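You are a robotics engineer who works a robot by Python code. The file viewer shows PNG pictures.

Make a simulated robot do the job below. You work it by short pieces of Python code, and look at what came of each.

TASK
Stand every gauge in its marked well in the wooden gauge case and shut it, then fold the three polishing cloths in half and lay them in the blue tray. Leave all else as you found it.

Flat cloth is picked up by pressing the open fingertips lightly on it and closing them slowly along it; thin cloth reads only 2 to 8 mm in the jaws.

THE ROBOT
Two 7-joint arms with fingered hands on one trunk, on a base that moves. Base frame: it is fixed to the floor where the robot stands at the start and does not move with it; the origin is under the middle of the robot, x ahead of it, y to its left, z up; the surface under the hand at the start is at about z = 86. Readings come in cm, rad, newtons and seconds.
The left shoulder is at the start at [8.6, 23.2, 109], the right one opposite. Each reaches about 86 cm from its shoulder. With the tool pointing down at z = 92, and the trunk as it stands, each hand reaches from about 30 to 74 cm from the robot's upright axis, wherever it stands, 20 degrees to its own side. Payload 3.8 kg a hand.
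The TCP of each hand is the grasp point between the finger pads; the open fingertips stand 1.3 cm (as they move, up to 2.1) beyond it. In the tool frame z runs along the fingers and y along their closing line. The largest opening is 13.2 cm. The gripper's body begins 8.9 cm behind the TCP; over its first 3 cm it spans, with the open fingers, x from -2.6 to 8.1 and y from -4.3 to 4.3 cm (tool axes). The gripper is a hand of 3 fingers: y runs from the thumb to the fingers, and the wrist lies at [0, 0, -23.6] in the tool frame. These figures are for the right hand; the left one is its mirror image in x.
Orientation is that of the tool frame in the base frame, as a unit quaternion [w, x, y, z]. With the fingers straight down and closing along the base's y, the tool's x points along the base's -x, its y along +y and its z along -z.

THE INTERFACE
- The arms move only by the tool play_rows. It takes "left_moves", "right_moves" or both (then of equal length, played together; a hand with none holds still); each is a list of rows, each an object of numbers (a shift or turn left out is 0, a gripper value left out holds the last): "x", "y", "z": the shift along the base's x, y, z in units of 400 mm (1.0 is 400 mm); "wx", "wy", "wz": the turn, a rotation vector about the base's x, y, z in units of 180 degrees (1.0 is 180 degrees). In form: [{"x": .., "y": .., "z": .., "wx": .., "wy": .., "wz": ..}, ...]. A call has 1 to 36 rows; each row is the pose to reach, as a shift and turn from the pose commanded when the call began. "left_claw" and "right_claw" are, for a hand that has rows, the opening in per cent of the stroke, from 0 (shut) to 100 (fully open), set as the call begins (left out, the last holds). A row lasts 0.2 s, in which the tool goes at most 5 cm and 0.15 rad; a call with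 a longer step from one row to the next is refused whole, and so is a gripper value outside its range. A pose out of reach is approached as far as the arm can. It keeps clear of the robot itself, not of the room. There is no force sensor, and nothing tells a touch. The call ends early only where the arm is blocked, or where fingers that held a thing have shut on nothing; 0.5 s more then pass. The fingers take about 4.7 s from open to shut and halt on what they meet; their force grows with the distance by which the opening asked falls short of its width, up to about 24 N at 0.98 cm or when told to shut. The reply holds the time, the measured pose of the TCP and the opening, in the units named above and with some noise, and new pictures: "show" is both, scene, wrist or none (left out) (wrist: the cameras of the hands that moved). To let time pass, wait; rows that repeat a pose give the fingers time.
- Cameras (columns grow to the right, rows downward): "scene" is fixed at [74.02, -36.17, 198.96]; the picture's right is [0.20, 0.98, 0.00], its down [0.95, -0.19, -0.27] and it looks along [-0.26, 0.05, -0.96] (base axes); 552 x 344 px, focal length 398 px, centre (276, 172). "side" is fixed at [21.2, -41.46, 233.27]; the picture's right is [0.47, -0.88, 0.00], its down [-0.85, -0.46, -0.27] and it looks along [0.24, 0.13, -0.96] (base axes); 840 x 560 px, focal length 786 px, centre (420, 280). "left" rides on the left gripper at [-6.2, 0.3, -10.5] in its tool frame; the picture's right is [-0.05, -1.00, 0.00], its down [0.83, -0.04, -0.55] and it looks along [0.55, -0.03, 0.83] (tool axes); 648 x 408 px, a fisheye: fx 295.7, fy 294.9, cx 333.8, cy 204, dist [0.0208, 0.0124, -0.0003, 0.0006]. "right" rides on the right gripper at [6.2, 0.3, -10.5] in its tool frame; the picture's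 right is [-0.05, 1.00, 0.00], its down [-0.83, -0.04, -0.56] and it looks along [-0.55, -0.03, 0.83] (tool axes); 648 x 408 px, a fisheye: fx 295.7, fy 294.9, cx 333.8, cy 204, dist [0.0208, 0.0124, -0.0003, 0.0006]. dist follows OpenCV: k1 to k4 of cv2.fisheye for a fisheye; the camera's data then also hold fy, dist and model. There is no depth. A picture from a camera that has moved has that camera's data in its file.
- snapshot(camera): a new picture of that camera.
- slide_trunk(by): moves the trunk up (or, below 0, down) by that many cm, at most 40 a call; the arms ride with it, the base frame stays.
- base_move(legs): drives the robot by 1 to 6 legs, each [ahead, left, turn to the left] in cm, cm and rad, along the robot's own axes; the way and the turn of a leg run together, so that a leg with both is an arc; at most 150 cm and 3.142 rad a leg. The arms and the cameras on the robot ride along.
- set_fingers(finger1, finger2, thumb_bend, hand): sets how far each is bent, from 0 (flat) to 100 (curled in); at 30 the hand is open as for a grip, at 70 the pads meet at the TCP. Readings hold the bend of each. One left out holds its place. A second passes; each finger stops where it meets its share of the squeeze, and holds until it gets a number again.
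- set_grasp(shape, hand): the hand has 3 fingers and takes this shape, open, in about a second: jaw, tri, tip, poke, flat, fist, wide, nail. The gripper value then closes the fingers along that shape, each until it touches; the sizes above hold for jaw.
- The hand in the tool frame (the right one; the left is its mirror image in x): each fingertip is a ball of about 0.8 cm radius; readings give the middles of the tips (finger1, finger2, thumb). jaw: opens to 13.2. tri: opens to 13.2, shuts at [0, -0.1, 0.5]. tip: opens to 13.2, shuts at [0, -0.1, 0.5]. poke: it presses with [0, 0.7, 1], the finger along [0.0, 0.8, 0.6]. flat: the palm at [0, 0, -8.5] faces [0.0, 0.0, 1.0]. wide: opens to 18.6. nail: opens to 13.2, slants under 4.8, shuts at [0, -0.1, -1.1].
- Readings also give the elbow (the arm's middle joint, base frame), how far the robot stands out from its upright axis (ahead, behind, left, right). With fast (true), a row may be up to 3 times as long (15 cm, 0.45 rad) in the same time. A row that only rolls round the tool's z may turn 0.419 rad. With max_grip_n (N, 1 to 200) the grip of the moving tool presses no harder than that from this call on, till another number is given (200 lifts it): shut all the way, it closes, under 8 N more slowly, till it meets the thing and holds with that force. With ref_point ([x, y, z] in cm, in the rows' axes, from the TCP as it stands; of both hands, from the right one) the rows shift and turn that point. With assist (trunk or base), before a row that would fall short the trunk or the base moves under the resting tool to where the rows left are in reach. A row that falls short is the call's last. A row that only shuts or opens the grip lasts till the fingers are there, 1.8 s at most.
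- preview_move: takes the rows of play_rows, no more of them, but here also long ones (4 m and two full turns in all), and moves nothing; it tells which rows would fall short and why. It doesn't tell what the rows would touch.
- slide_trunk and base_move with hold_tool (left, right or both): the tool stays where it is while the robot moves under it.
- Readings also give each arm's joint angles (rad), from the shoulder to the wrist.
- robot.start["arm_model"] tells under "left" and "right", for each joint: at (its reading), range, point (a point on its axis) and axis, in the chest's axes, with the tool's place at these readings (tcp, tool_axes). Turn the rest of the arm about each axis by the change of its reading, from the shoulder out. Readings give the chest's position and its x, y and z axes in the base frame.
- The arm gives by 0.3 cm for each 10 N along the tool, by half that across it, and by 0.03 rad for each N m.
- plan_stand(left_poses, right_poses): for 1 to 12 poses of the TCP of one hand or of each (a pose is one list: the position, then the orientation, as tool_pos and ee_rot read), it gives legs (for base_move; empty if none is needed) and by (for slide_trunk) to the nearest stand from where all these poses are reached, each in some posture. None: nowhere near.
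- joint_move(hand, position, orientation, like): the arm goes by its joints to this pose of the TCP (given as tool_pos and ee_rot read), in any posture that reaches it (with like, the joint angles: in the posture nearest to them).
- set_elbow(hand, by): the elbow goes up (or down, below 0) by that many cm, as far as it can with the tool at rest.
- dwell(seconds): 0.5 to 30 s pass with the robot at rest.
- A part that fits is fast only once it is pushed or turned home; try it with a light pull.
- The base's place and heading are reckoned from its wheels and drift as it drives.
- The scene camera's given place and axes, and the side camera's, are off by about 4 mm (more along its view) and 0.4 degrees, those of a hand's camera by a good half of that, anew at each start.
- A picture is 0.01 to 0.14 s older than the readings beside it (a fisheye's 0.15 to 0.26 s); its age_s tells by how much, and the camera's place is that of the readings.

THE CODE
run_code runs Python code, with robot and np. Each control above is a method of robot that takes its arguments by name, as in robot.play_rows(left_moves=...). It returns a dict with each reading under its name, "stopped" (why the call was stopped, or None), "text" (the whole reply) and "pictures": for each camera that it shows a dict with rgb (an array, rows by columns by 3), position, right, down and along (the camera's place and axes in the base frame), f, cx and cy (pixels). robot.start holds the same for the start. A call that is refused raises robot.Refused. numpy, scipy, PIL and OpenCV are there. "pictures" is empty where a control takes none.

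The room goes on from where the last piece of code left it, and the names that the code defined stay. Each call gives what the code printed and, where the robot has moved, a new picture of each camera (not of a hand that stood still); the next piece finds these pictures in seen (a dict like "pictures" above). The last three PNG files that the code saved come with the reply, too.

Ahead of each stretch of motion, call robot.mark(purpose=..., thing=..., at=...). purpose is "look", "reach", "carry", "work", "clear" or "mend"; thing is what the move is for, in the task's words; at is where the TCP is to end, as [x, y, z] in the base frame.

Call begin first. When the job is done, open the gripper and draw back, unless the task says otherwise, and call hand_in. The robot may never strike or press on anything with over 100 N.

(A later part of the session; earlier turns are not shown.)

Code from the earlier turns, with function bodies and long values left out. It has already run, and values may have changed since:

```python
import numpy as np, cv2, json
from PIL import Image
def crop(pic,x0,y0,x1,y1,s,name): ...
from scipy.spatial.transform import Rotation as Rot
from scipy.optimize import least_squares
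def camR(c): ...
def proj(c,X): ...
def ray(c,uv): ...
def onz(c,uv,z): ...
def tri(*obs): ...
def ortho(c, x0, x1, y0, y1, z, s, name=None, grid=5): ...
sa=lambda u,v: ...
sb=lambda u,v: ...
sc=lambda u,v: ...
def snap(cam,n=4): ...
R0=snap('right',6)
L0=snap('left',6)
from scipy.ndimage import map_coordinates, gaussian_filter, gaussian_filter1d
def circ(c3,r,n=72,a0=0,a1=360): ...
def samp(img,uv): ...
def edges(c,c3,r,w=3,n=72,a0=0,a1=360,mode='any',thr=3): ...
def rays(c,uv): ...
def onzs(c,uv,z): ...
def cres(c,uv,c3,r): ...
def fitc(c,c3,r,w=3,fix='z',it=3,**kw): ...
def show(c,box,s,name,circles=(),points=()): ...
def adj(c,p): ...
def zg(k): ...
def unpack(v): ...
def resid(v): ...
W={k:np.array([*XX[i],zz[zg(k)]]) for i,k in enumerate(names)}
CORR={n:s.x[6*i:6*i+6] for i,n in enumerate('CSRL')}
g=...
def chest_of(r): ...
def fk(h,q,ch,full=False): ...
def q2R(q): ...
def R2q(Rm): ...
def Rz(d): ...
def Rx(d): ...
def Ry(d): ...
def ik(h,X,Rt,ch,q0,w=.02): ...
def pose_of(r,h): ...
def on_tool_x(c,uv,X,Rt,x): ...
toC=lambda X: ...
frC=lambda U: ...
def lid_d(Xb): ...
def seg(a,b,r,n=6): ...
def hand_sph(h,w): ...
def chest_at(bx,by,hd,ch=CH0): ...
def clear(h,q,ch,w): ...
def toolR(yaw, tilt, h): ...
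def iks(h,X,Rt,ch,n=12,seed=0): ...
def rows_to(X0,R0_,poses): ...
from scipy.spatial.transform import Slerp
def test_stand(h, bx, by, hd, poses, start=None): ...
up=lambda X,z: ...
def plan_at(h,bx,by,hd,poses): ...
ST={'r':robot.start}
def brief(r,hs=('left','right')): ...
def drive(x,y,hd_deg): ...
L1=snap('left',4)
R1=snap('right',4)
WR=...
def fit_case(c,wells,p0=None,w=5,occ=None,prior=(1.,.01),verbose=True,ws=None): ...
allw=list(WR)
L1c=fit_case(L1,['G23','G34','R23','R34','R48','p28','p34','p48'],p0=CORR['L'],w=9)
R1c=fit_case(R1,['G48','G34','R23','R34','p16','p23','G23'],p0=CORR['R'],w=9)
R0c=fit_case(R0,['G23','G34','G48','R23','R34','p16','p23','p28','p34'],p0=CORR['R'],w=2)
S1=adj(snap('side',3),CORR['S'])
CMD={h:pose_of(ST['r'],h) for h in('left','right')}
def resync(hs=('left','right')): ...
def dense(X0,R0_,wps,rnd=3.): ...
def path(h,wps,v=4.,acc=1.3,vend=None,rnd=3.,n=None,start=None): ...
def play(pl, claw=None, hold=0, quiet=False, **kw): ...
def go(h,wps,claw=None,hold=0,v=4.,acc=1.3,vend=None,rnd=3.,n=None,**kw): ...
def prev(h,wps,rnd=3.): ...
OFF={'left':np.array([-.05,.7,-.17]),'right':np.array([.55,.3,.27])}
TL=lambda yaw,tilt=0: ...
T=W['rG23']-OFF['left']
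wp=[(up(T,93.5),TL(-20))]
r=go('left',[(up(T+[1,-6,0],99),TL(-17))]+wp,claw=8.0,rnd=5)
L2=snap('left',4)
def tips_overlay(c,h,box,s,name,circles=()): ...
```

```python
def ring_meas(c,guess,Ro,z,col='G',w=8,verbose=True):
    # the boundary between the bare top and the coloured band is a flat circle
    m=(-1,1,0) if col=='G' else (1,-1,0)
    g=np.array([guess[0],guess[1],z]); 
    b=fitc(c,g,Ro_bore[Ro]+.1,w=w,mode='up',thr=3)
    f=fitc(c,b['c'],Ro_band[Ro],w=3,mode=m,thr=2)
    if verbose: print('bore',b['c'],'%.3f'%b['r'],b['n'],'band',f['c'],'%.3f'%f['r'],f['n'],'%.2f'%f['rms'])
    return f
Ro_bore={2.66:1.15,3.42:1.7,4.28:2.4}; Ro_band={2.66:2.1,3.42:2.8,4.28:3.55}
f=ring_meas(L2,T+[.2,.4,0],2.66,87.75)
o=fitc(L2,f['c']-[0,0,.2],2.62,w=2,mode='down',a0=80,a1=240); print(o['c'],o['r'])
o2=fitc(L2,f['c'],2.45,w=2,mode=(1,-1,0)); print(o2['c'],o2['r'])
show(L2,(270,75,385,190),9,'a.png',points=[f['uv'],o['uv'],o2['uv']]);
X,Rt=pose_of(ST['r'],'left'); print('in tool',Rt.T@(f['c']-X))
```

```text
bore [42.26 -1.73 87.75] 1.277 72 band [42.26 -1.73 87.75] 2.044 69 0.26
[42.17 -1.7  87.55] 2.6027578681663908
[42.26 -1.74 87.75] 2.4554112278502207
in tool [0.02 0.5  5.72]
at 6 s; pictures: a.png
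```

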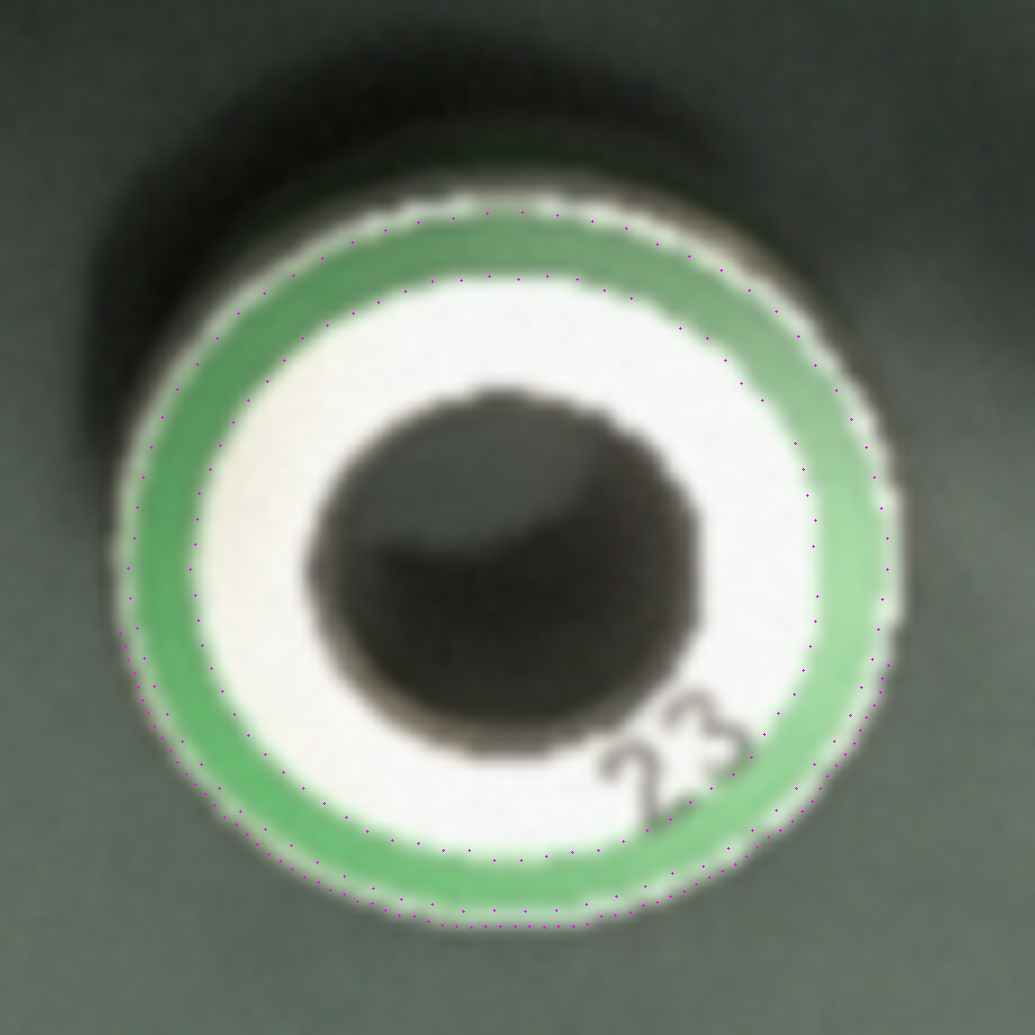

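```python
G=f['c'].copy()
go('left',[(up(G,91),None),(up(G,87.55),None)],claw=7.0,v=2.5,rnd=1.5)
r=go('left',[(CMD['left'][0],None)],claw=0,n=1,hold=2)
L3=snap('left',4)
X,Rt=pose_of(ST['r'],'left')
Ro_band={2.66:2.06,3.42:2.82,4.28:3.68}
def ring_pose(c,g,Ro,col,w=6,tilt=False,verbose=True,ok=None):
    # both edges of the painted band; the size fixes the depth
    m=np.array((-1,1,0) if col=='G' else (1,-1,0),float); g=np.array(g,float); dr=0
    for wi in (w,max(w/2,2),2,1.5):
        a=edges(c,g,Ro-.6+dr,wi,mode=m,thr=1.5,n=90); b=edges(c,g,Ro-.2-dr,wi,mode=-m,thr=1.5,n=90)
        if ok is not None: a=a[ok(a)]; b=b[ok(b)]
        s=least_squares(lambda p:np.r_[cres(c,a,p[:3],Ro-.6+p[3]),cres(c,b,p[:3],Ro-.2-p[3]),p[3]*10],np.r_[g,dr],loss='cauchy',f_scale=max(.35,wi/5)); g=s.x[:3]; dr=s.x[3]
    e=s.fun[:-1]; k=abs(e)<.8
    if verbose: print('ring',g,'dr %.3f n %d/%d rms %.2f'%(dr,k.sum(),len(e),np.sqrt(np.mean(e[k]**2))))
    return g,[a,b]
ring_pose(L2,G,2.66,'G',w=3)
g,E=ring_pose(L3,G,2.66,'G'); print('in tool',Rt.T@(g-X))
show(L3,(220,90,460,290),5,'a.png',points=E);
```

```text
t=7.5 stop=None base=[3.79, -31.81, -0.095] chest=[7.94, -32.09, 107.22]
 left pos [42.27, -1.73, 87.52] w 6.94 q [2.02, 1.92, -1.55, 2.38, -1.39, 1.38, -0.95] elb [23.4, 20.79, 116.51]
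  err [ 0.01  0.   -0.03] [ 0.23 -0.04 -0.15] tips [[-1.25, 4.33, 0.46], [1.16, 4.26, 0.48], [0.02, -4.37, 0.42]]
t=9.5 stop=None base=[3.79, -31.81, -0.095] chest=[7.95, -32.1, 107.22]
 left pos [42.27, -1.77, 87.52] w 4.54 q [2.02, 1.92, -1.55, 2.38, -1.39, 1.37, -0.95] elb [23.4, 20.79, 116.51]
  err [ 0.01 -0.04 -0.03] [ 0.21 -0.15 -0.15] tips [[-1.2, 3.0, 0.55], [1.24, 2.99, 0.54], [0.07, -3.17, 0.37]]
Traceback (most recent call last):
  File "code19", line 18, in <module>
    ring_pose(L2,G,2.66,'G',w=3)
    ~~~~~~~~~^^^^^^^^^^^^^^^^^^^
  File "code19", line 12, in ring_pose
    a=edges(c,g,Ro-.6+dr,wi,mode=m,thr=1.5,n=90); b=edges(c,g,Ro-.2-dr,wi,mode=-m,thr=1.5,n=90)
  File "code4", line 15, in edges
    if mode=='any': g=np.linalg.norm(G,axis=2)/1.73
       ^^^^^^^^^^^
ValueError: The truth value of an array with more than one element is ambiguous. Use a.any() or a.all()
at 10 s; pictures: scene, left, side
```

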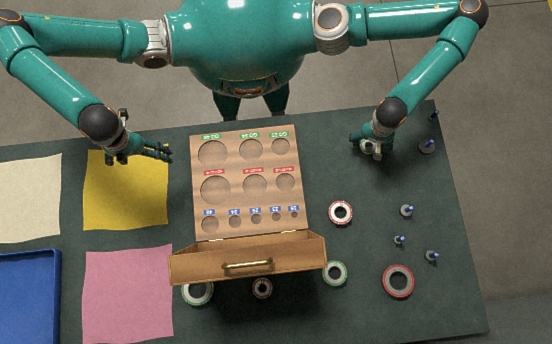

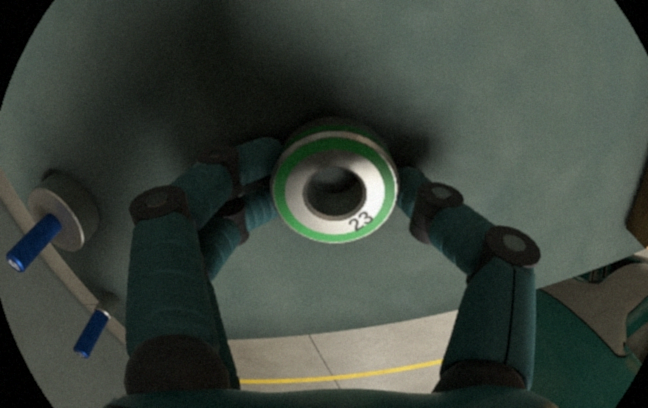

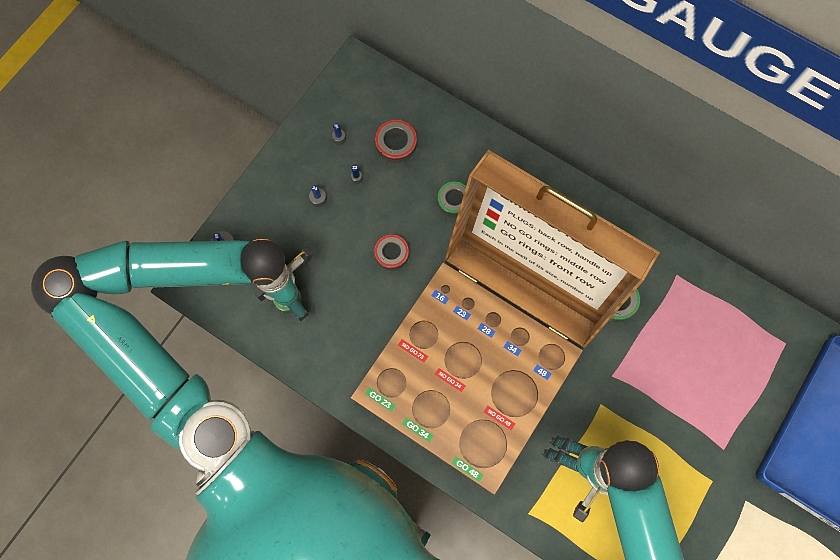

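```python
def ring_pose(c,g,Ro,col,w=6,verbose=True,ok=None):
    m=(-1,1,0) if col=='G' else (1,-1,0); mn=tuple(-a for a in m); g=np.array(g,float); dr=0
    for wi in (w,max(w/2,2),2,1.5):
        a=edges(c,g,Ro-.6+dr,wi,mode=m,thr=1.5,n=90); b=edges(c,g,Ro-.2-dr,wi,mode=mn,thr=1.5,n=90)
        if ok is not None: a=a[ok(a)]; b=b[ok(b)]
        s=least_squares(lambda p:np.r_[cres(c,a,p[:3],Ro-.6+p[3]),cres(c,b,p[:3],Ro-.2-p[3]),p[3]*10],np.r_[g,dr],loss='cauchy',f_scale=max(.35,wi/5)); g=s.x[:3]; dr=s.x[3]
    e=s.fun[:-1]; k=abs(e)<.8
    if verbose: print('ring',g,'dr %.3f n %d/%d rms %.2f'%(dr,k.sum(),len(e),np.sqrt(np.mean(e[k]**2))))
    return g,[a,b]
ring_pose(L2,G,2.66,'G',w=3)
g,E=ring_pose(L3,G,2.66,'G'); print('in tool',Rt.T@(g-X))
tips_overlay(L3,'left',(220,90,460,290),5,'a.png',[(g-[0,0,.2],2.66),(g-[0,0,2.05],2.66),(g,2.06,(255,0,255))])
```

```text
ring [42.23 -1.72 87.68] dr -0.008 n 179/180 rms 0.28
ring [42.2  -1.73 87.83] dr -0.015 n 175/180 rms 0.30
in tool [ 0.08  0.01 -0.31]
at 10 s; pictures: a.png
```

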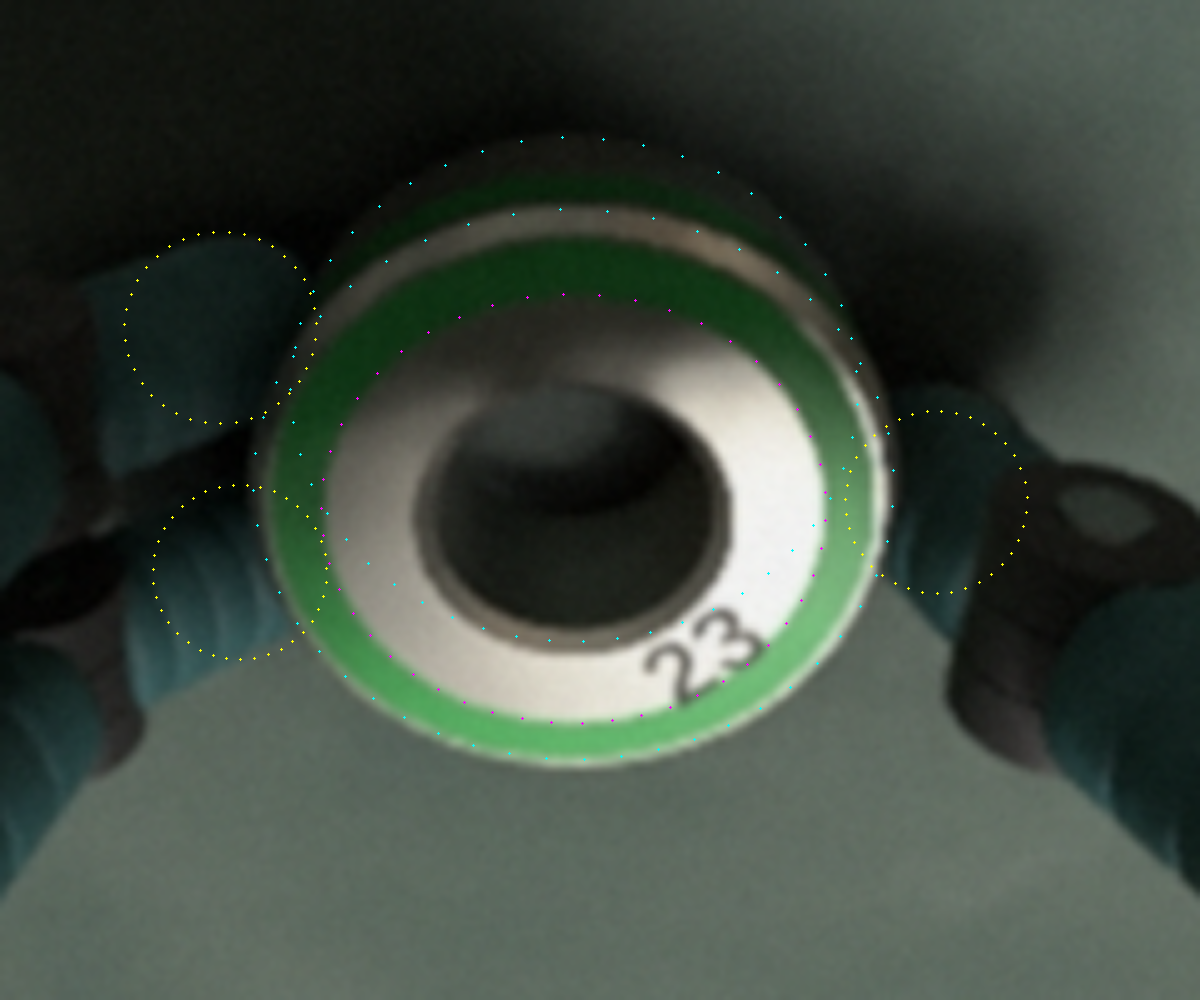

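```python
HELD=Rt.T@(g-X)
Tw=W['G23']-OFF['left']
robot.mark(purpose='carry',thing='GO 23 ring gauge',at=[float(Tw[0]),float(Tw[1]),89.8])
go('left',[(up(CMD['left'][0],95),None),(up(Tw,95),TL(-20)),(up(Tw,91.6),None)],rnd=3)
L4=snap('left',4); X,Rt=pose_of(ST['r'],'left')
g,E=ring_pose(L4,X+Rt@HELD,2.66,'G'); print('in tool',Rt.T@(g-X))
show(adj(L4,L1c['p']),(0,0,648,408),2.2,'a.png',circles=[(W[k],WR[k]) for k in allw],points=E);
```

```text
t=12.3 stop=None base=[3.79, -31.81, -0.095] chest=[7.95, -32.1, 107.23]
 left pos [37.29, -27.79, 91.57] w 4.51 q [2.34, 1.03, -1.49, 2.34, -1.25, 1.35, -0.07] elb [42.8, 1.08, 120.79]
  err [-0.05 -0.02 -0.03] [-0.11  0.02 -0.15] tips [[-1.19, 3.09, 0.52], [1.24, 3.07, 0.52], [0.07, -3.17, 0.37]]
ring [ 37.25 -27.75  91.9 ] dr -0.023 n 158/180 rms 0.34
in tool [ 0.06  0.02 -0.33]
at 12 s; pictures: scene, left, side, a.png
```

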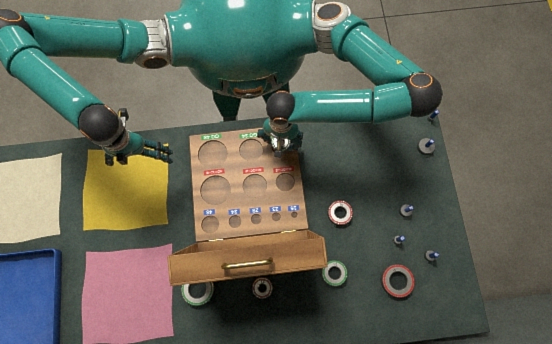

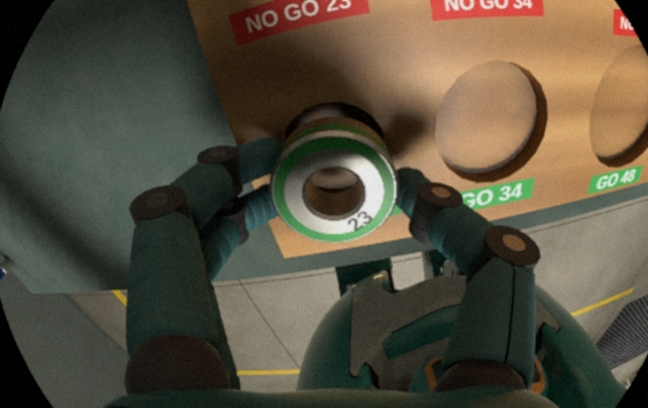

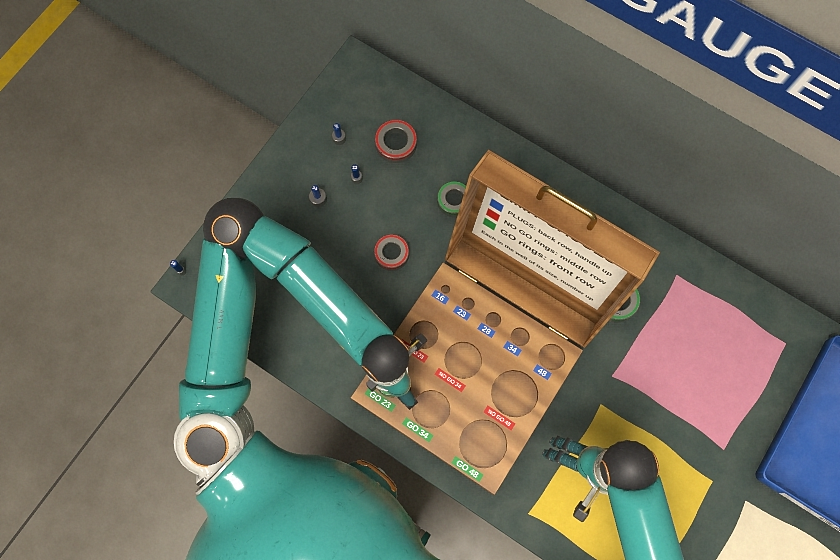

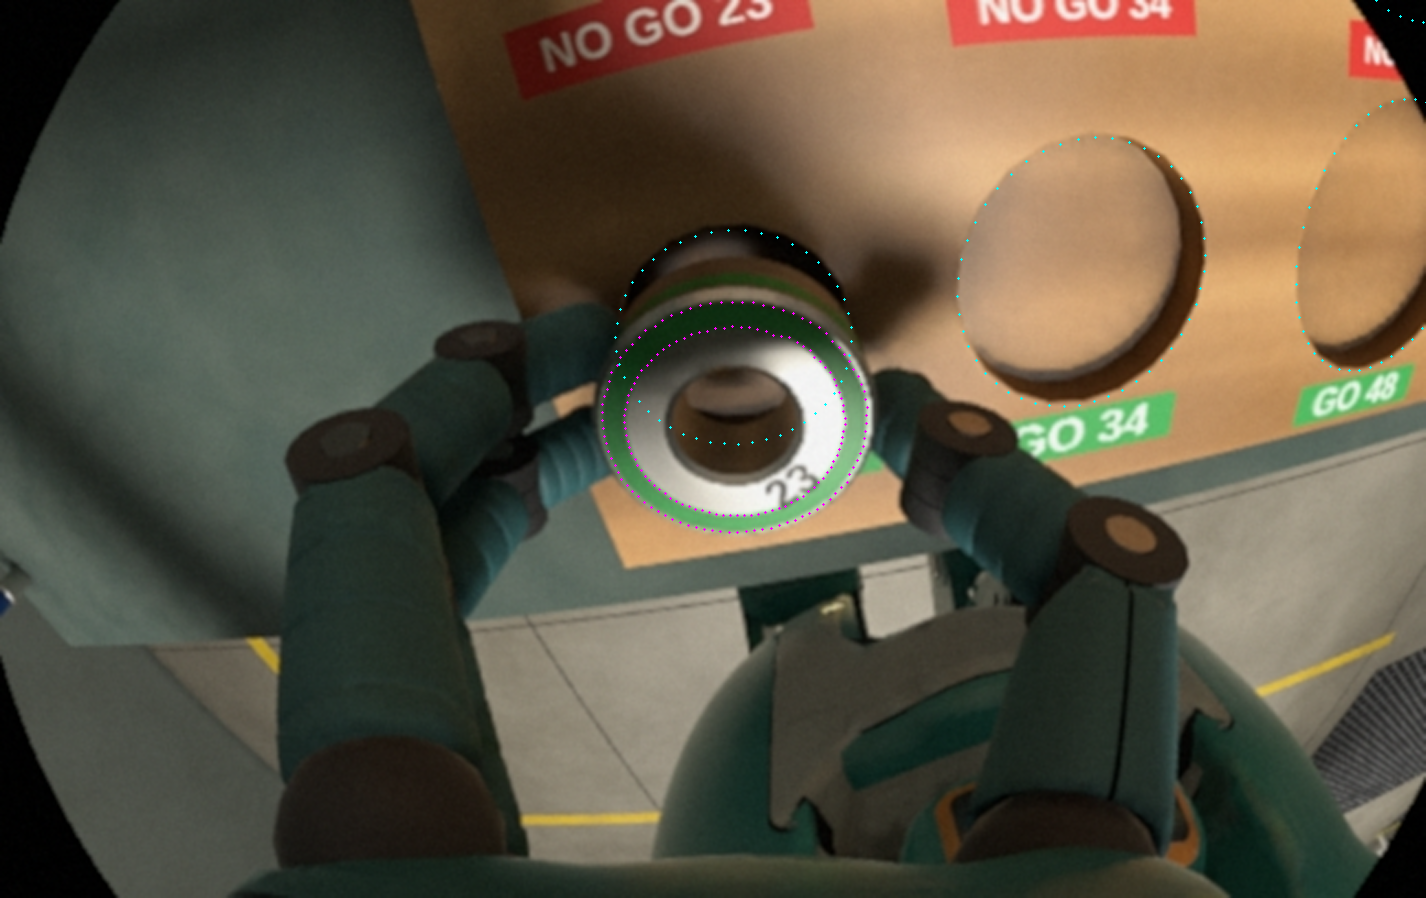

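```python
def hand_mask(c,h,extra=(),grow=3):
    X,Rt=pose_of(ST['r'],h); M=np.zeros(c['rgb'].shape[:2],np.uint8)
    S=hand_sph(h,ST['r'][h+'_grip_width'])[:30].copy(); S[:,2]=np.minimum(S[:,2],.5)
    for i in range(len(S)-1):
        if (i+1)%10==0: continue
        for t in np.linspace(0,1,4):
            s=S[i]*(1-t)+S[i+1]*t; p=X+Rt@s[:3]; uv=proj(c,p)[0]; rad=c['f']*np.arcsin(min(.9,(s[3]+.35)/np.linalg.norm(p-c['position'])))*1.1
            cv2.circle(M,(int(uv[0]),int(uv[1])),int(rad),1,-1)
    M[370:]=1
    for pts3 in extra: cv2.fillConvexPoly(M,cv2.convexHull(proj(c,pts3).round().astype(np.int32)),1)
    yy,xx=np.mgrid[:M.shape[0],:M.shape[1]]; M[np.hypot(xx-c['cx'],yy-c['cy'])>325]=1
    M=cv2.dilate(M,np.ones((2*grow+1,)*2,np.uint8))
    return M,(lambda uv:M[uv[:,1].round().astype(int),uv[:,0].round().astype(int)]>0)
def cyl(top,r,hh): return np.r_[circ(top,r,36),circ(np.array(top)-[0,0,hh],r,36)]
def toW(c,cc,Xt): return cc['position']+camR(cc).T@(camR(c)@(np.array(Xt)-c['position']))
M,occ=hand_mask(L4,'left',[cyl(g,2.66,2.2)])
L4c=fit_case(L4,['G23','G34','G48'],p0=L1c['p'],w=5,occ=occ)
gw=toW(L4,L4c,g); print('ring top in map',gw,'offset',gw-W['G23'])
# near lower edge of the ring
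a=np.degrees(np.arctan2(*(L4c['position']-gw)[[1,0]]))
uv=edges(L4c,gw-[0,0,2.05],2.66,w=4,a0=a-50,a1=a+50,n=30,mode='any'); print(np.median(cres(L4c,uv,gw-[0,0,2.05],2.66)))
show(L4c,(250,60,480,260),6,'a.png',points=list(L4c['E'].values())+[uv],circles=[(gw-[0,0,2.05],2.66,(0,255,0)),(gw-[0,0,.2],2.66,(0,255,0)),(W['G23'],WR['G23'])]);
```

```text
case fit d [-0.05  0.67 -0.07] deg [ 0.1   0.46 -0.2 ] dr -0.005 n 193/196 rms 0.26
ring top in map [ 37.12 -27.04  91.88] offset [-0.17  0.03  3.67]
-0.39951123278343925
at 12 s; pictures: a.png
```

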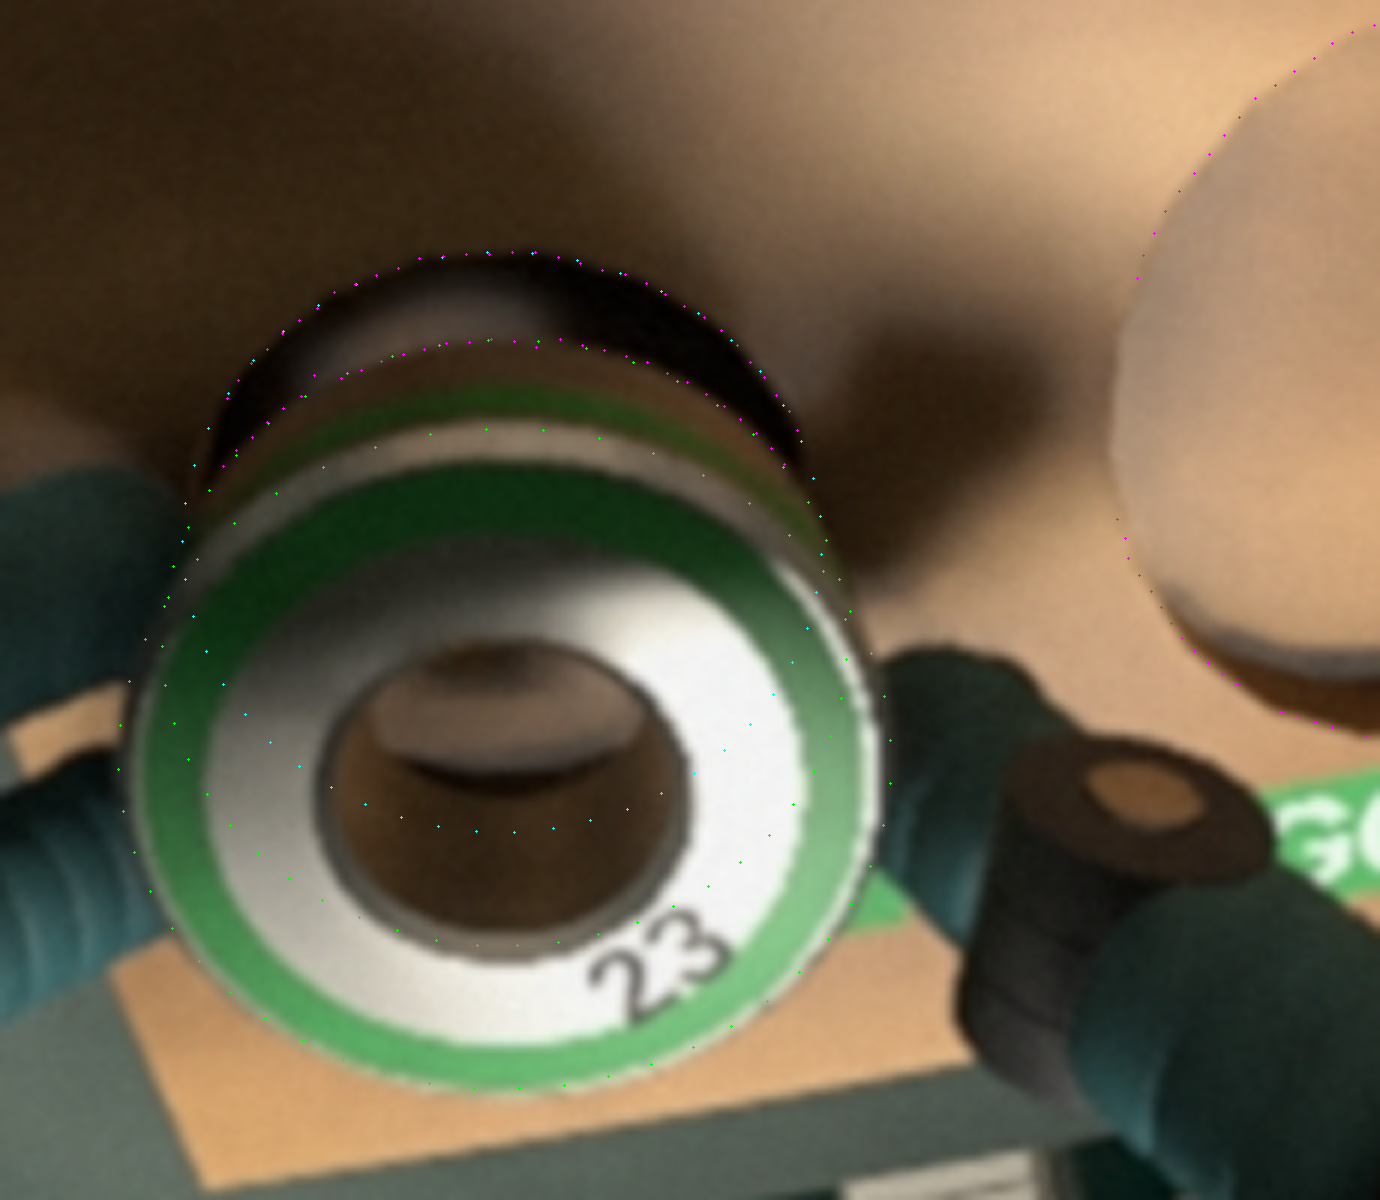

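```python
X0=CMD['left'][0]+[.13,-.03,0]
go('left',[(X0-[0,0,.7],None),(X0-[0,0,2.05],None)],v=.6,acc=.4,rnd=.3)
L5=snap('left',4); X,Rt=pose_of(ST['r'],'left')
g,E=ring_pose(L5,X+Rt@HELD,2.66,'G'); print('in tool',Rt.T@(g-X))
M,occ=hand_mask(L5,'left',[cyl(g,2.66,2.2)])
L5c=fit_case(L5,['G34','G48'],p0=L4c['p'],w=4,occ=occ)
gw=toW(L5,L5c,g); print('offset',gw-W['G23'])
show(L5c,(220,60,560,280),4,'a.png',points=list(L5c['E'].values()));
```

```text
t=13.4 stop=None base=[3.79, -31.81, -0.095] chest=[7.86, -32.1, 107.26]
 left pos [37.52, -27.83, 90.14] w 4.53 q [2.33, 1.01, -1.53, 2.34, -1.3, 1.32, -0.06] elb [43.19, 0.69, 120.41]
  err [ 0.05 -0.03  0.59] [ 0.19 -0.27 -0.17] tips [[-1.19, 3.09, 0.52], [1.24, 3.07, 0.52], [0.07, -3.17, 0.37]]
ring [ 37.5  -27.79  90.47] dr -0.006 n 165/180 rms 0.37
in tool [ 0.03  0.03 -0.33]
case fit d [-0.2   0.71 -0.35] deg [-0.36  0.45 -0.13] dr -0.020 n 132/135 rms 0.24
offset [-0.06 -0.06  1.93]
at 13 s; pictures: scene, left, side, a.png
```

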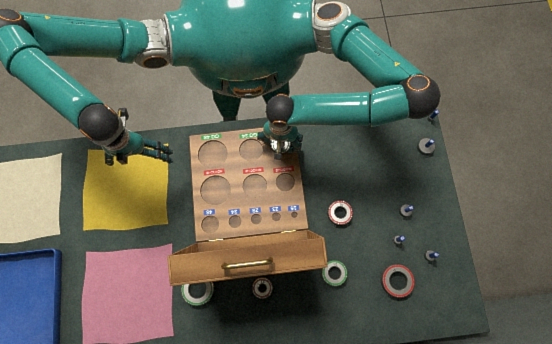

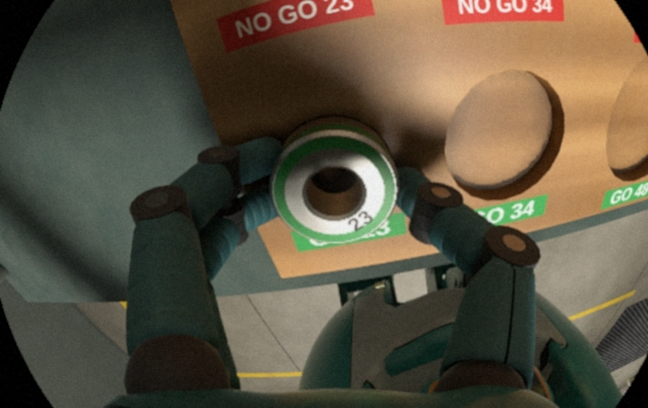

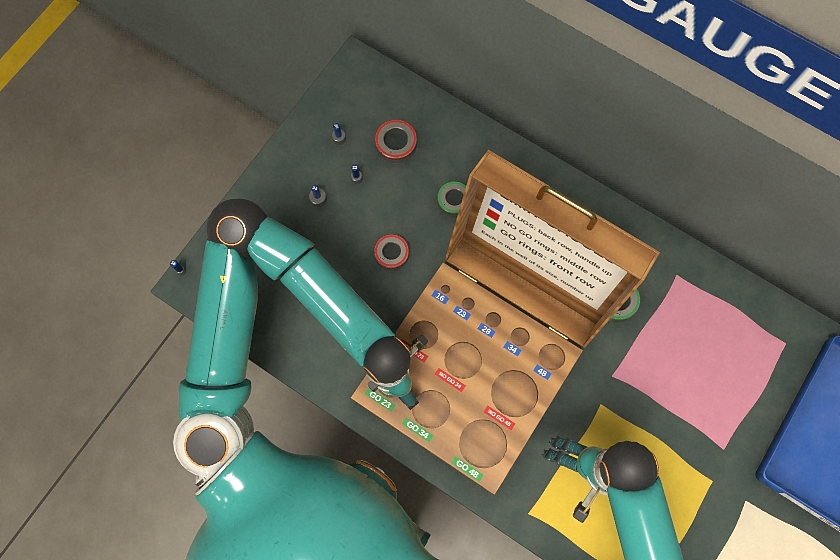

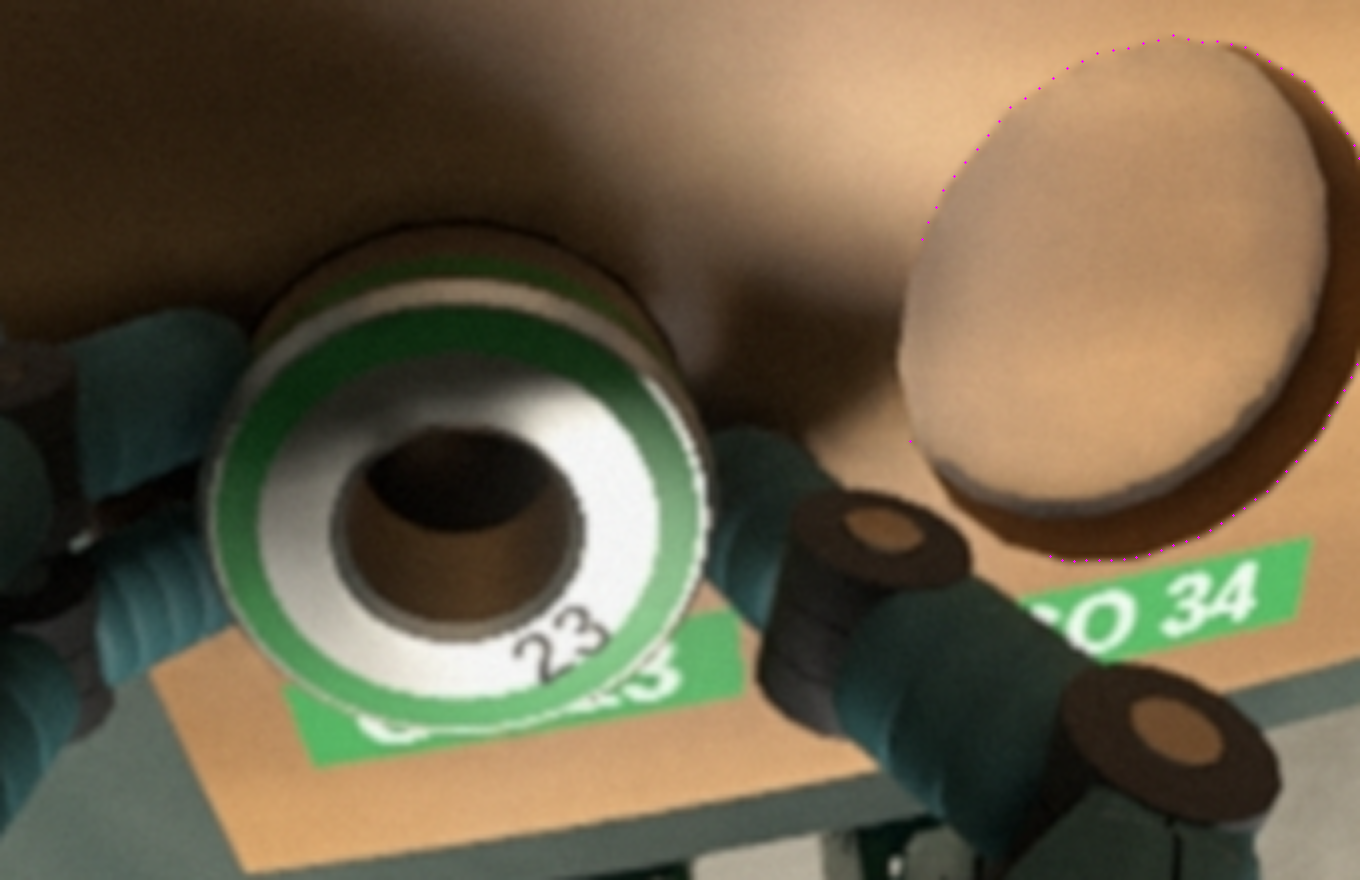

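```python
def orthoC(c,u0,u1,v0,v1,z,s):
    us=u1-(np.arange(int((u1-u0)*s))+.5)/s; vs=v1-(np.arange(int((v1-v0)*s))+.5)/s
    UU,VV=np.meshgrid(us,vs,indexing='ij'); uv=proj(c,frC(np.stack([UU.ravel(),VV.ravel(),np.full(UU.size,z)],1))).astype(np.float32)
    return cv2.remap(c['rgb'],uv[:,0].reshape(UU.shape),uv[:,1].reshape(UU.shape),cv2.INTER_CUBIC)
ZC=W['G23'][2]
def label_boxes(c):
    s=40; im=orthoC(c,-1,32,-32,1,ZC,s).astype(float); R_,G_,B_=im[...,0],im[...,1],im[...,2]; out=[]
    for nm,m in(('G',G_-R_>5),('R',(R_-G_>70)&(G_-B_<22)),('B',B_-R_>10)):
        m=cv2.morphologyEx(m.astype(np.uint8),cv2.MORPH_CLOSE,np.ones((15,15),np.uint8)); n,lab,st,_=cv2.connectedComponentsWithStats(m)
        for i in range(1,n):
            x,y,w,h,a=st[i]
            if 90<w<300 and 50<h<100 and a>.7*w*h: out.append((nm,round(32-(y+h)/s,2),round(32-y/s,2),round(1-(x+w)/s,2),round(1-x/s,2)))
    return out,im.astype(np.uint8)
for c in(R0c,L1c,S1):
    o,im=label_boxes(c); print(o)
Image.fromarray(orthoC(R0c,-1,32,-32,1,ZC,35)).save('a.png')
```

```text
[('G', np.float64(24.4), np.float64(25.8), np.float64(-4.88), np.float64(-1.8)), ('G', np.float64(24.02), np.float64(25.42), np.float64(-10.0), np.float64(-6.95)), ('G', np.float64(23.75), np.float64(25.2), np.float64(-15.68), np.float64(-12.55)), ('G', np.float64(23.5), np.float64(24.92), np.float64(-21.62), np.float64(-18.5)), ('G', np.float64(1.9), np.float64(3.5), np.float64(-7.78), np.float64(-1.65)), ('G', np.float64(1.12), np.float64(2.75), np.float64(-16.6), np.float64(-10.42)), ('G', np.float64(0.27), np.float64(1.88), np.float64(-27.92), np.float64(-21.78)), ('R', np.float64(12.0), np.float64(13.6), np.float64(-16.58), np.float64(-10.52)), ('R', np.float64(11.18), np.float64(12.68), np.float64(-27.8), np.float64(-21.8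)), ('B', np.float64(24.3), np.float64(25.88), np.float64(-4.95), np.float64(-1.72)), ('B', np.float64(23.98), np.float64(25.48), np.float64(-10.05), np.float64(-6.88)), ('B', np.float64(23.7), np.float64(25.25), np.float64(-15.73), np.float64(-12.52)), ('B', np.float64(23.42), np.float64(25.0), np.float64(-21.68), np.float64(-18.45))]
[('G', np.float64(24.32), np.float64(25.72), np.float64(-4.9), np.float64(-1.83)), ('G', np.float64(23.98), np.float64(25.38), np.float64(-10.02), np.float64(-6.95)), ('G', np.float64(23.72), np.float64(25.12), np.float64(-15.68), np.float64(-12.58)), ('G', np.float64(23.42), np.float64(24.85), np.float64(-21.65), np.float64(-18.55)), ('G', np.float64(22.72), np.float64(24.12), np.float64(-28.6), np.float64(-25.52)), ('G', np.float64(1.75), np.float64(3.45), np.float64(-7.85), np.float64(-1.65)), ('G', np.float64(0.9), np.float64(2.65), np.float64(-16.65), np.float64(-10.45)), ('R', np.float64(12.7), np.float64(14.2), np.float64(-7.72), np.float64(-1.75)), ('R', np.float64(11.95), np.float64(13.42), np.float64(-16.5), np.float64(-10.52)), ('R', np.float64(11.15), np.float64(12.52), np.float64(-27.78), np.float64(-21.9)), ('B', np.float64(24.28), np.float64(25.8), np.float64(-4.95), np.float64(-1.75)), ('B', np.float64(23.92), np.float64(25.42), np.float64(-10.1), np.float64(-6.88)), ('B', np.float64(23.68), np.float64(25.2), np.float64(-15.75), np.float64(-12.52)), ('B', np.float64(23.38), np.float64(24.92), np.float64(-21.7), np.float64(-18.48)), ('B', np.float64(22.68), np.float64(24.2), np.float64(-28.68), np.float64(-25.45))]
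[('G', np.float64(24.08), np.float64(25.38), np.float64(-9.95), np.float64(-6.98)), ('G', np.float64(23.8), np.float64(25.12), np.float64(-15.62), np.float64(-12.58)), ('G', np.float64(23.5), np.float64(24.82), np.float64(-21.58), np.float64(-18.52)), ('G', np.float64(22.78), np.float64(24.12), np.float64(-28.52), np.float64(-25.45)), ('G', np.float64(1.85), np.float64(3.48), np.float64(-7.82), np.float64(-1.65)), ('G', np.float64(1.07), np.float64(2.73), np.float64(-16.58), np.float64(-10.42)), ('G', np.float64(0.23), np.float64(1.85), np.float64(-27.85), np.float64(-21.68)), ('R', np.float64(12.82), np.float64(14.18), np.float64(-7.65), np.float64(-1.8)), ('R', np.float64(12.05), np.float64(13.42), np.float64(-16.42), np.float64(-10.52)), ('R', np.float64(11.2), np.float64(12.58), np.float64(-27.72), np.float64(-21.8)), ('B', np.float64(23.98), np.float64(25.48), np.float64(-10.05), np.float64(-6.88)), ('B', np.float64(23.7), np.float64(25.2), np.float64(-15.7), np.float64(-12.5)), ('B', np.float64(23.42), np.float64(24.92), np.float64(-21.65), np.float64(-18.45)), ('B', np.float64(22.7), np.float64(24.22), np.float64(-28.6), np.float64(-25.38))]
at 13 s; pictures: a.png
```

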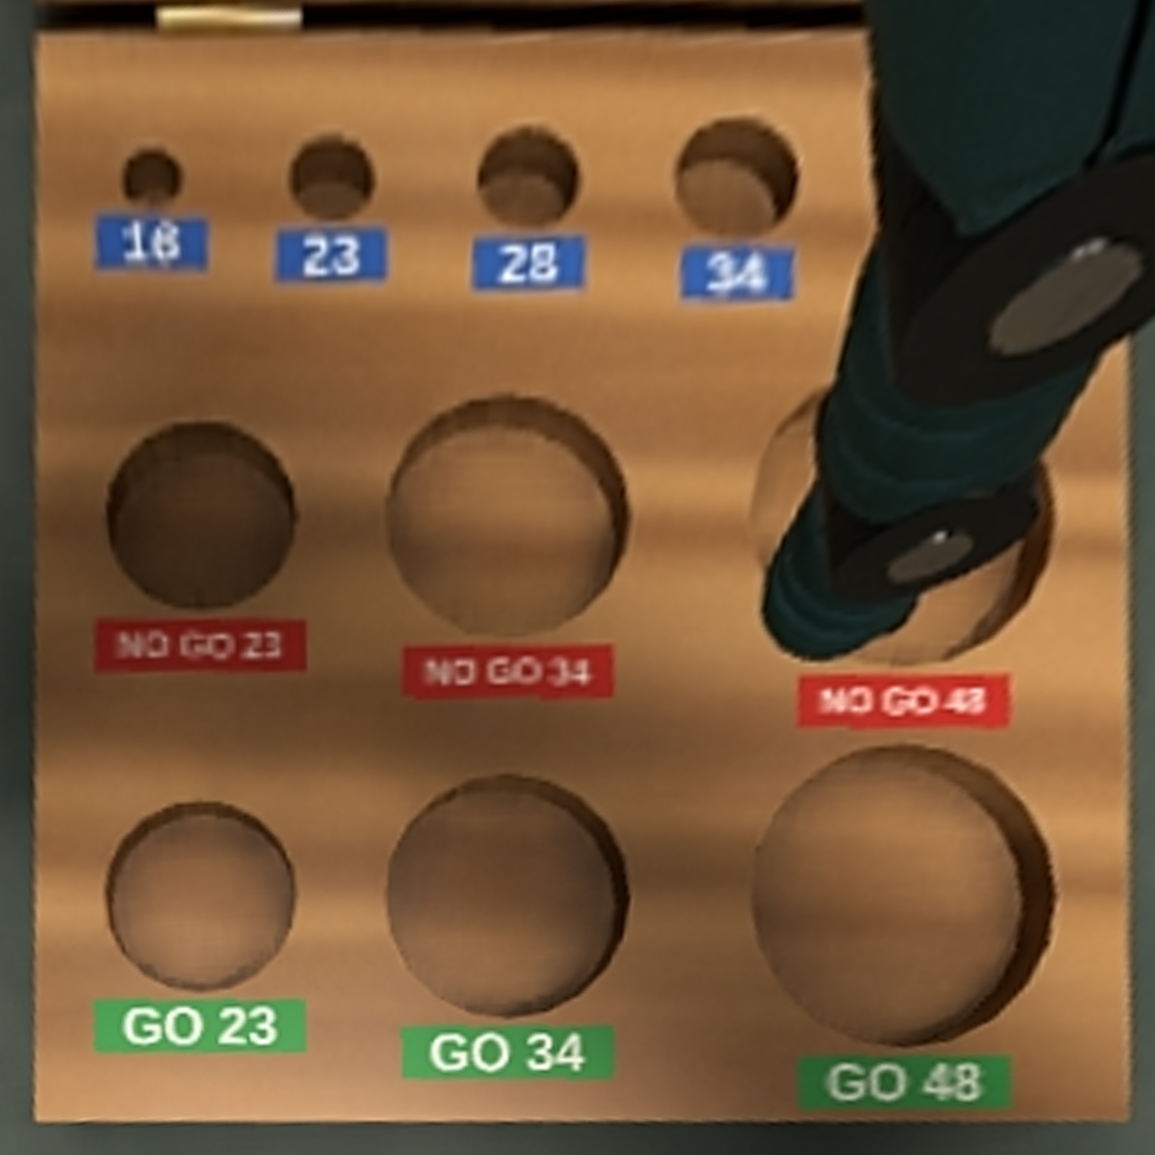

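```python
WC={k:toC(W[k]) for k in allw}
SEG=[]
for k in allw:
    u,v,_=WC[k]; t=u-WR[k]-.24; hw=3.0 if k[0]!='p' else 1.58
    cs_=[(t,v+hw),(t,v-hw),(t-1.5,v-hw),(t-1.5,v+hw)]
    m={'G':(1,-1,0),'R':(-1,1,0),'p':(1,0,-1)}[k[0]]
    for i in range(4): SEG.append([np.array(cs_[i]),np.array(cs_[(i+1)%4]),m,k+str(i)])
for a,b,nm in(((0,0),(31,0),'eL'),((0,-31.1),(0,0),'eF'),((31,-31.1),(0,-31.1),'eR')): SEG.append([np.array(a,float),np.array(b,float),(-1,0,0),nm])
def segN(sg):
    d=(sg[1]-sg[0]); d=d/np.linalg.norm(d); return d,np.array([-d[1],d[0]])   # outward
def P3(U,dz=0): U=np.atleast_2d(U); return frC(np.c_[U,np.full(len(U),ZC+dz)])
def ledges(c,sg,w,thr=2):
    d,nv=segN(sg); L=np.linalg.norm(sg[1]-sg[0]); n=max(3,int(L/.4)); U=sg[0]+np.outer(np.linspace(.25,L-.25,n),d)
    p=proj(c,P3(U)); t=proj(c,P3(U+d*.01))-p; nn=np.stack([t[:,1],-t[:,0]],1); nn/=np.linalg.norm(nn,axis=1)[:,None]
    nn*=np.sign(((proj(c,P3(U+nv*.01))-p)*nn).sum(1))[:,None]
    s=np.arange(-w-1,w+1.01,.2); uv=(p[:,None]+nn[:,None]*s[None,:,None]).astype(np.float32)
    V=cv2.remap(c['rgb'].astype(np.float32),uv[...,0],uv[...,1],cv2.INTER_CUBIC); g=(gaussian_filter1d(V,2.5,axis=1,order=1)*5)@np.array(sg[2],float); out=[]
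    for i in range(n):
        j=5+np.argmax(g[i,5:-5])
        if g[i,j]<thr or j==5 or j==len(s)-6: continue
        u=p[i]+nn[i]*(s[j]+.2*(g[i,j-1]-g[i,j+1])/(2*(g[i,j-1]-2*g[i,j]+g[i,j+1])-1e-9))
        if 2<u[0]<c['rgb'].shape[1]-3 and 2<u[1]<c['rgb'].shape[0]-3: out.append(u)
    return np.array(out).reshape(-1,2)
def lres(c,uv,sg,b=0):
    d,nv=segN(sg); U=toC(onzs(c,uv,ZC))[:,:2]; Q=sg[0]+np.outer((U-sg[0])@d,d)+nv*b
    p=proj(c,P3(Q)); t=proj(c,P3(Q+d*.01))-p; t/=np.linalg.norm(t,axis=1)[:,None]; e=uv-p; return e[:,0]*t[:,1]-e[:,1]*t[:,0]
for sg in SEG:
    o=[]
    for c in(R0c,L1c,R1c,S1):
        uv=ledges(c,sg,2.5); o.append(np.median((toC(onzs(c,uv,ZC))[:,:2]-sg[0])@segN(sg)[1]) if len(uv)>2 else np.nan)
    print(sg[3],np.round(o,2),end='; ')
def fit_case2(c,wells,p0,occ=None,ws=(4,2.5,1.5),prior=(.5,.006),skip=(),verbose=True):
    p=np.array(p0,float); pp=p.copy(); b=np.zeros(2)
    for wi in ws:
        cc=adj(c,p); E={}; F={}
        for k in wells:
            if np.degrees(np.arccos(cc['along']@((W[k]-cc['position'])/np.linalg.norm(W[k]-cc['position']))))>70: continue
            uv=edges(cc,W[k],WR[k],wi,mode='up',thr=2.5,n=int(40+20*WR[k]))
            if occ is not None and len(uv): uv=uv[~occ(uv)]
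            if len(uv)>5: E[k]=uv
        for i,sg in enumerate(SEG):
            if sg[3] in skip: continue
            uv=ledges(cc,sg,wi)
            if occ is not None and len(uv): uv=uv[~occ(uv)]
            if len(uv)>1: F[i]=uv
        def f(v):
            cc=adj(c,v[:6]); return np.concatenate([cres(cc,uv,W[k],WR[k]+v[6]) for k,uv in E.items()]+[lres(cc,uv,SEG[i],v[7]) for i,uv in F.items()]+[(v[:3]-pp[:3])/prior[0],(v[3:6]-pp[3:])/prior[1],v[6:]/.02])
        s=least_squares(f,np.r_[p,b],loss='cauchy',f_scale=max(.35,wi/5),x_scale=[1,1,1,.05,.05,.05,.3,.3],max_nfev=25); p=s.x[:6]; b=s.x[6:]
    e=s.fun[:-8]; ok=abs(e)<.8
    if verbose: print('case fit d',p[:3],'deg',np.degrees(p[3:]),'b',np.round(b,3).tolist(),'n %d/%d rms %.2f'%(ok.sum(),len(e),np.sqrt(np.mean(e[ok]**2))))
    cc=adj(c,p); cc['E']=list(E.values())+list(F.values()); cc['p']=p; return cc
print()
L5c=fit_case2(L5,['G34','G48'],L4c['p'],occ); print(toW(L5,L5c,g)-W['G23'])
L4c2=fit_case2(L4,['G23','G34','G48'],L4c['p'],occ); print(toW(L4,L4c2,[37.25,-27.75,91.9])-W['G23'])
gw=toW(L5,L5c,g)
show(L5c,(150,0,648,300),2.8,'a.png',points=L5c['E']);
L5b=dict(L5c); L5b['rgb']=np.clip(L5c['rgb'].astype(float)*2.5,0,255).astype(np.uint8)
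show(L5b,(260,100,410,200),9,'b.png',circles=[(W['G23'],WR['G23']),(gw-[0,0,2.05],2.66,(0,255,0))]);
```

```text
G230 [ 0.01 -0.05 -0.    0.  ]; G231 [-0.    0.03 -0.07  0.02]; G232 [0.   0.12 0.02 0.04]; G233 [0.06 0.03  nan 0.  ]; R230 [ 0.03 -0.03  0.02  0.03]; R231 [ 0.01  0.02 -0.05 -0.02]; R232 [-0.02  0.05  0.01  0.04]; R233 [0.02 0.02 0.13 0.01]; G340 [ 0.02 -0.09  0.    0.  ]; G341 [ 0.05  0.06 -0.03  0.  ]; G342 [-0.    0.15  0.02  0.04]; G343 [ 0.02 -0.05  0.09  0.01]; R340 [ 0.03 -0.04  0.02  0.02]; R341 [ 0.02  0.03 -0.02  0.02]; R342 [-0.02  0.07 -0.    0.04]; R343 [-0.01 -0.01  0.09  0.01]; G480 [ 0.02 -0.07  0.01 -0.02]; G481 [ 0.09   nan   nan -0.  ]; G482 [0.   0.13  nan 0.05]; G483 [-0.   -0.1   0.06  0.01]; R480 [ 0.05 -0.02  0.03  0.03]; R481 [ 0.07  0.12 -0.    0.02]; R482 [-0.04  0.09 -0.03  0.04]; R483 [-0.02 -0.05  0.03  0.01]; p160 [ 0.04 -0.02  0.05  0.23]; p161 [ 0.01  0.04 -0.02   nan]; p162 [0.   0.03 0.01  nan]; p163 [0.02 0.02 0.11  nan]; p230 [0.06 0.   0.07 0.06]; p231 [ 0.    0.04 -0.01 -0.  ]; p232 [-0.02  0.01  0.    0.  ]; p233 [0.01 0.01 0.07 0.05]; p280 [0.06 0.    nan 0.02]; p281 [0.05 0.06  nan 0.03]; p282 [-0.01  0.02   nan -0.03]; p283 [ 0.   -0.01  0.28  0.02]; p340 [0.09 0.01  nan 0.03]; p341 [0.05 0.08 0.2  0.02]; p342 [-0.02  0.01  0.07 -0.03]; p343 [ 0.01 -0.02   nan  0.02]; p480 [ nan 0.02 0.08 0.03]; p481 [ nan 0.11 0.02 0.04]; p482 [  nan  0.   -0.05 -0.02]; p483 [  nan -0.05   nan  0.02]; eL [-0.01 -0.02 -0.01 -0.02]; eF [0.04 0.17 0.05 0.1 ]; eR [0.15 0.23 0.13 0.13]; 
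case fit d [-0.29  0.73 -0.23] deg [-0.29 -0.13 -0.16] b [-0.021, 0.008] n 287/298 rms 0.27
[-0.05 -0.03  2.  ]
case fit d [-0.24  0.73 -0.04] deg [-0.13 -0.26 -0.11] b [-0.018, 0.011] n 360/366 rms 0.30
[-0.22  0.04  3.61]
at 13 s; pictures: a.png, b.png
```

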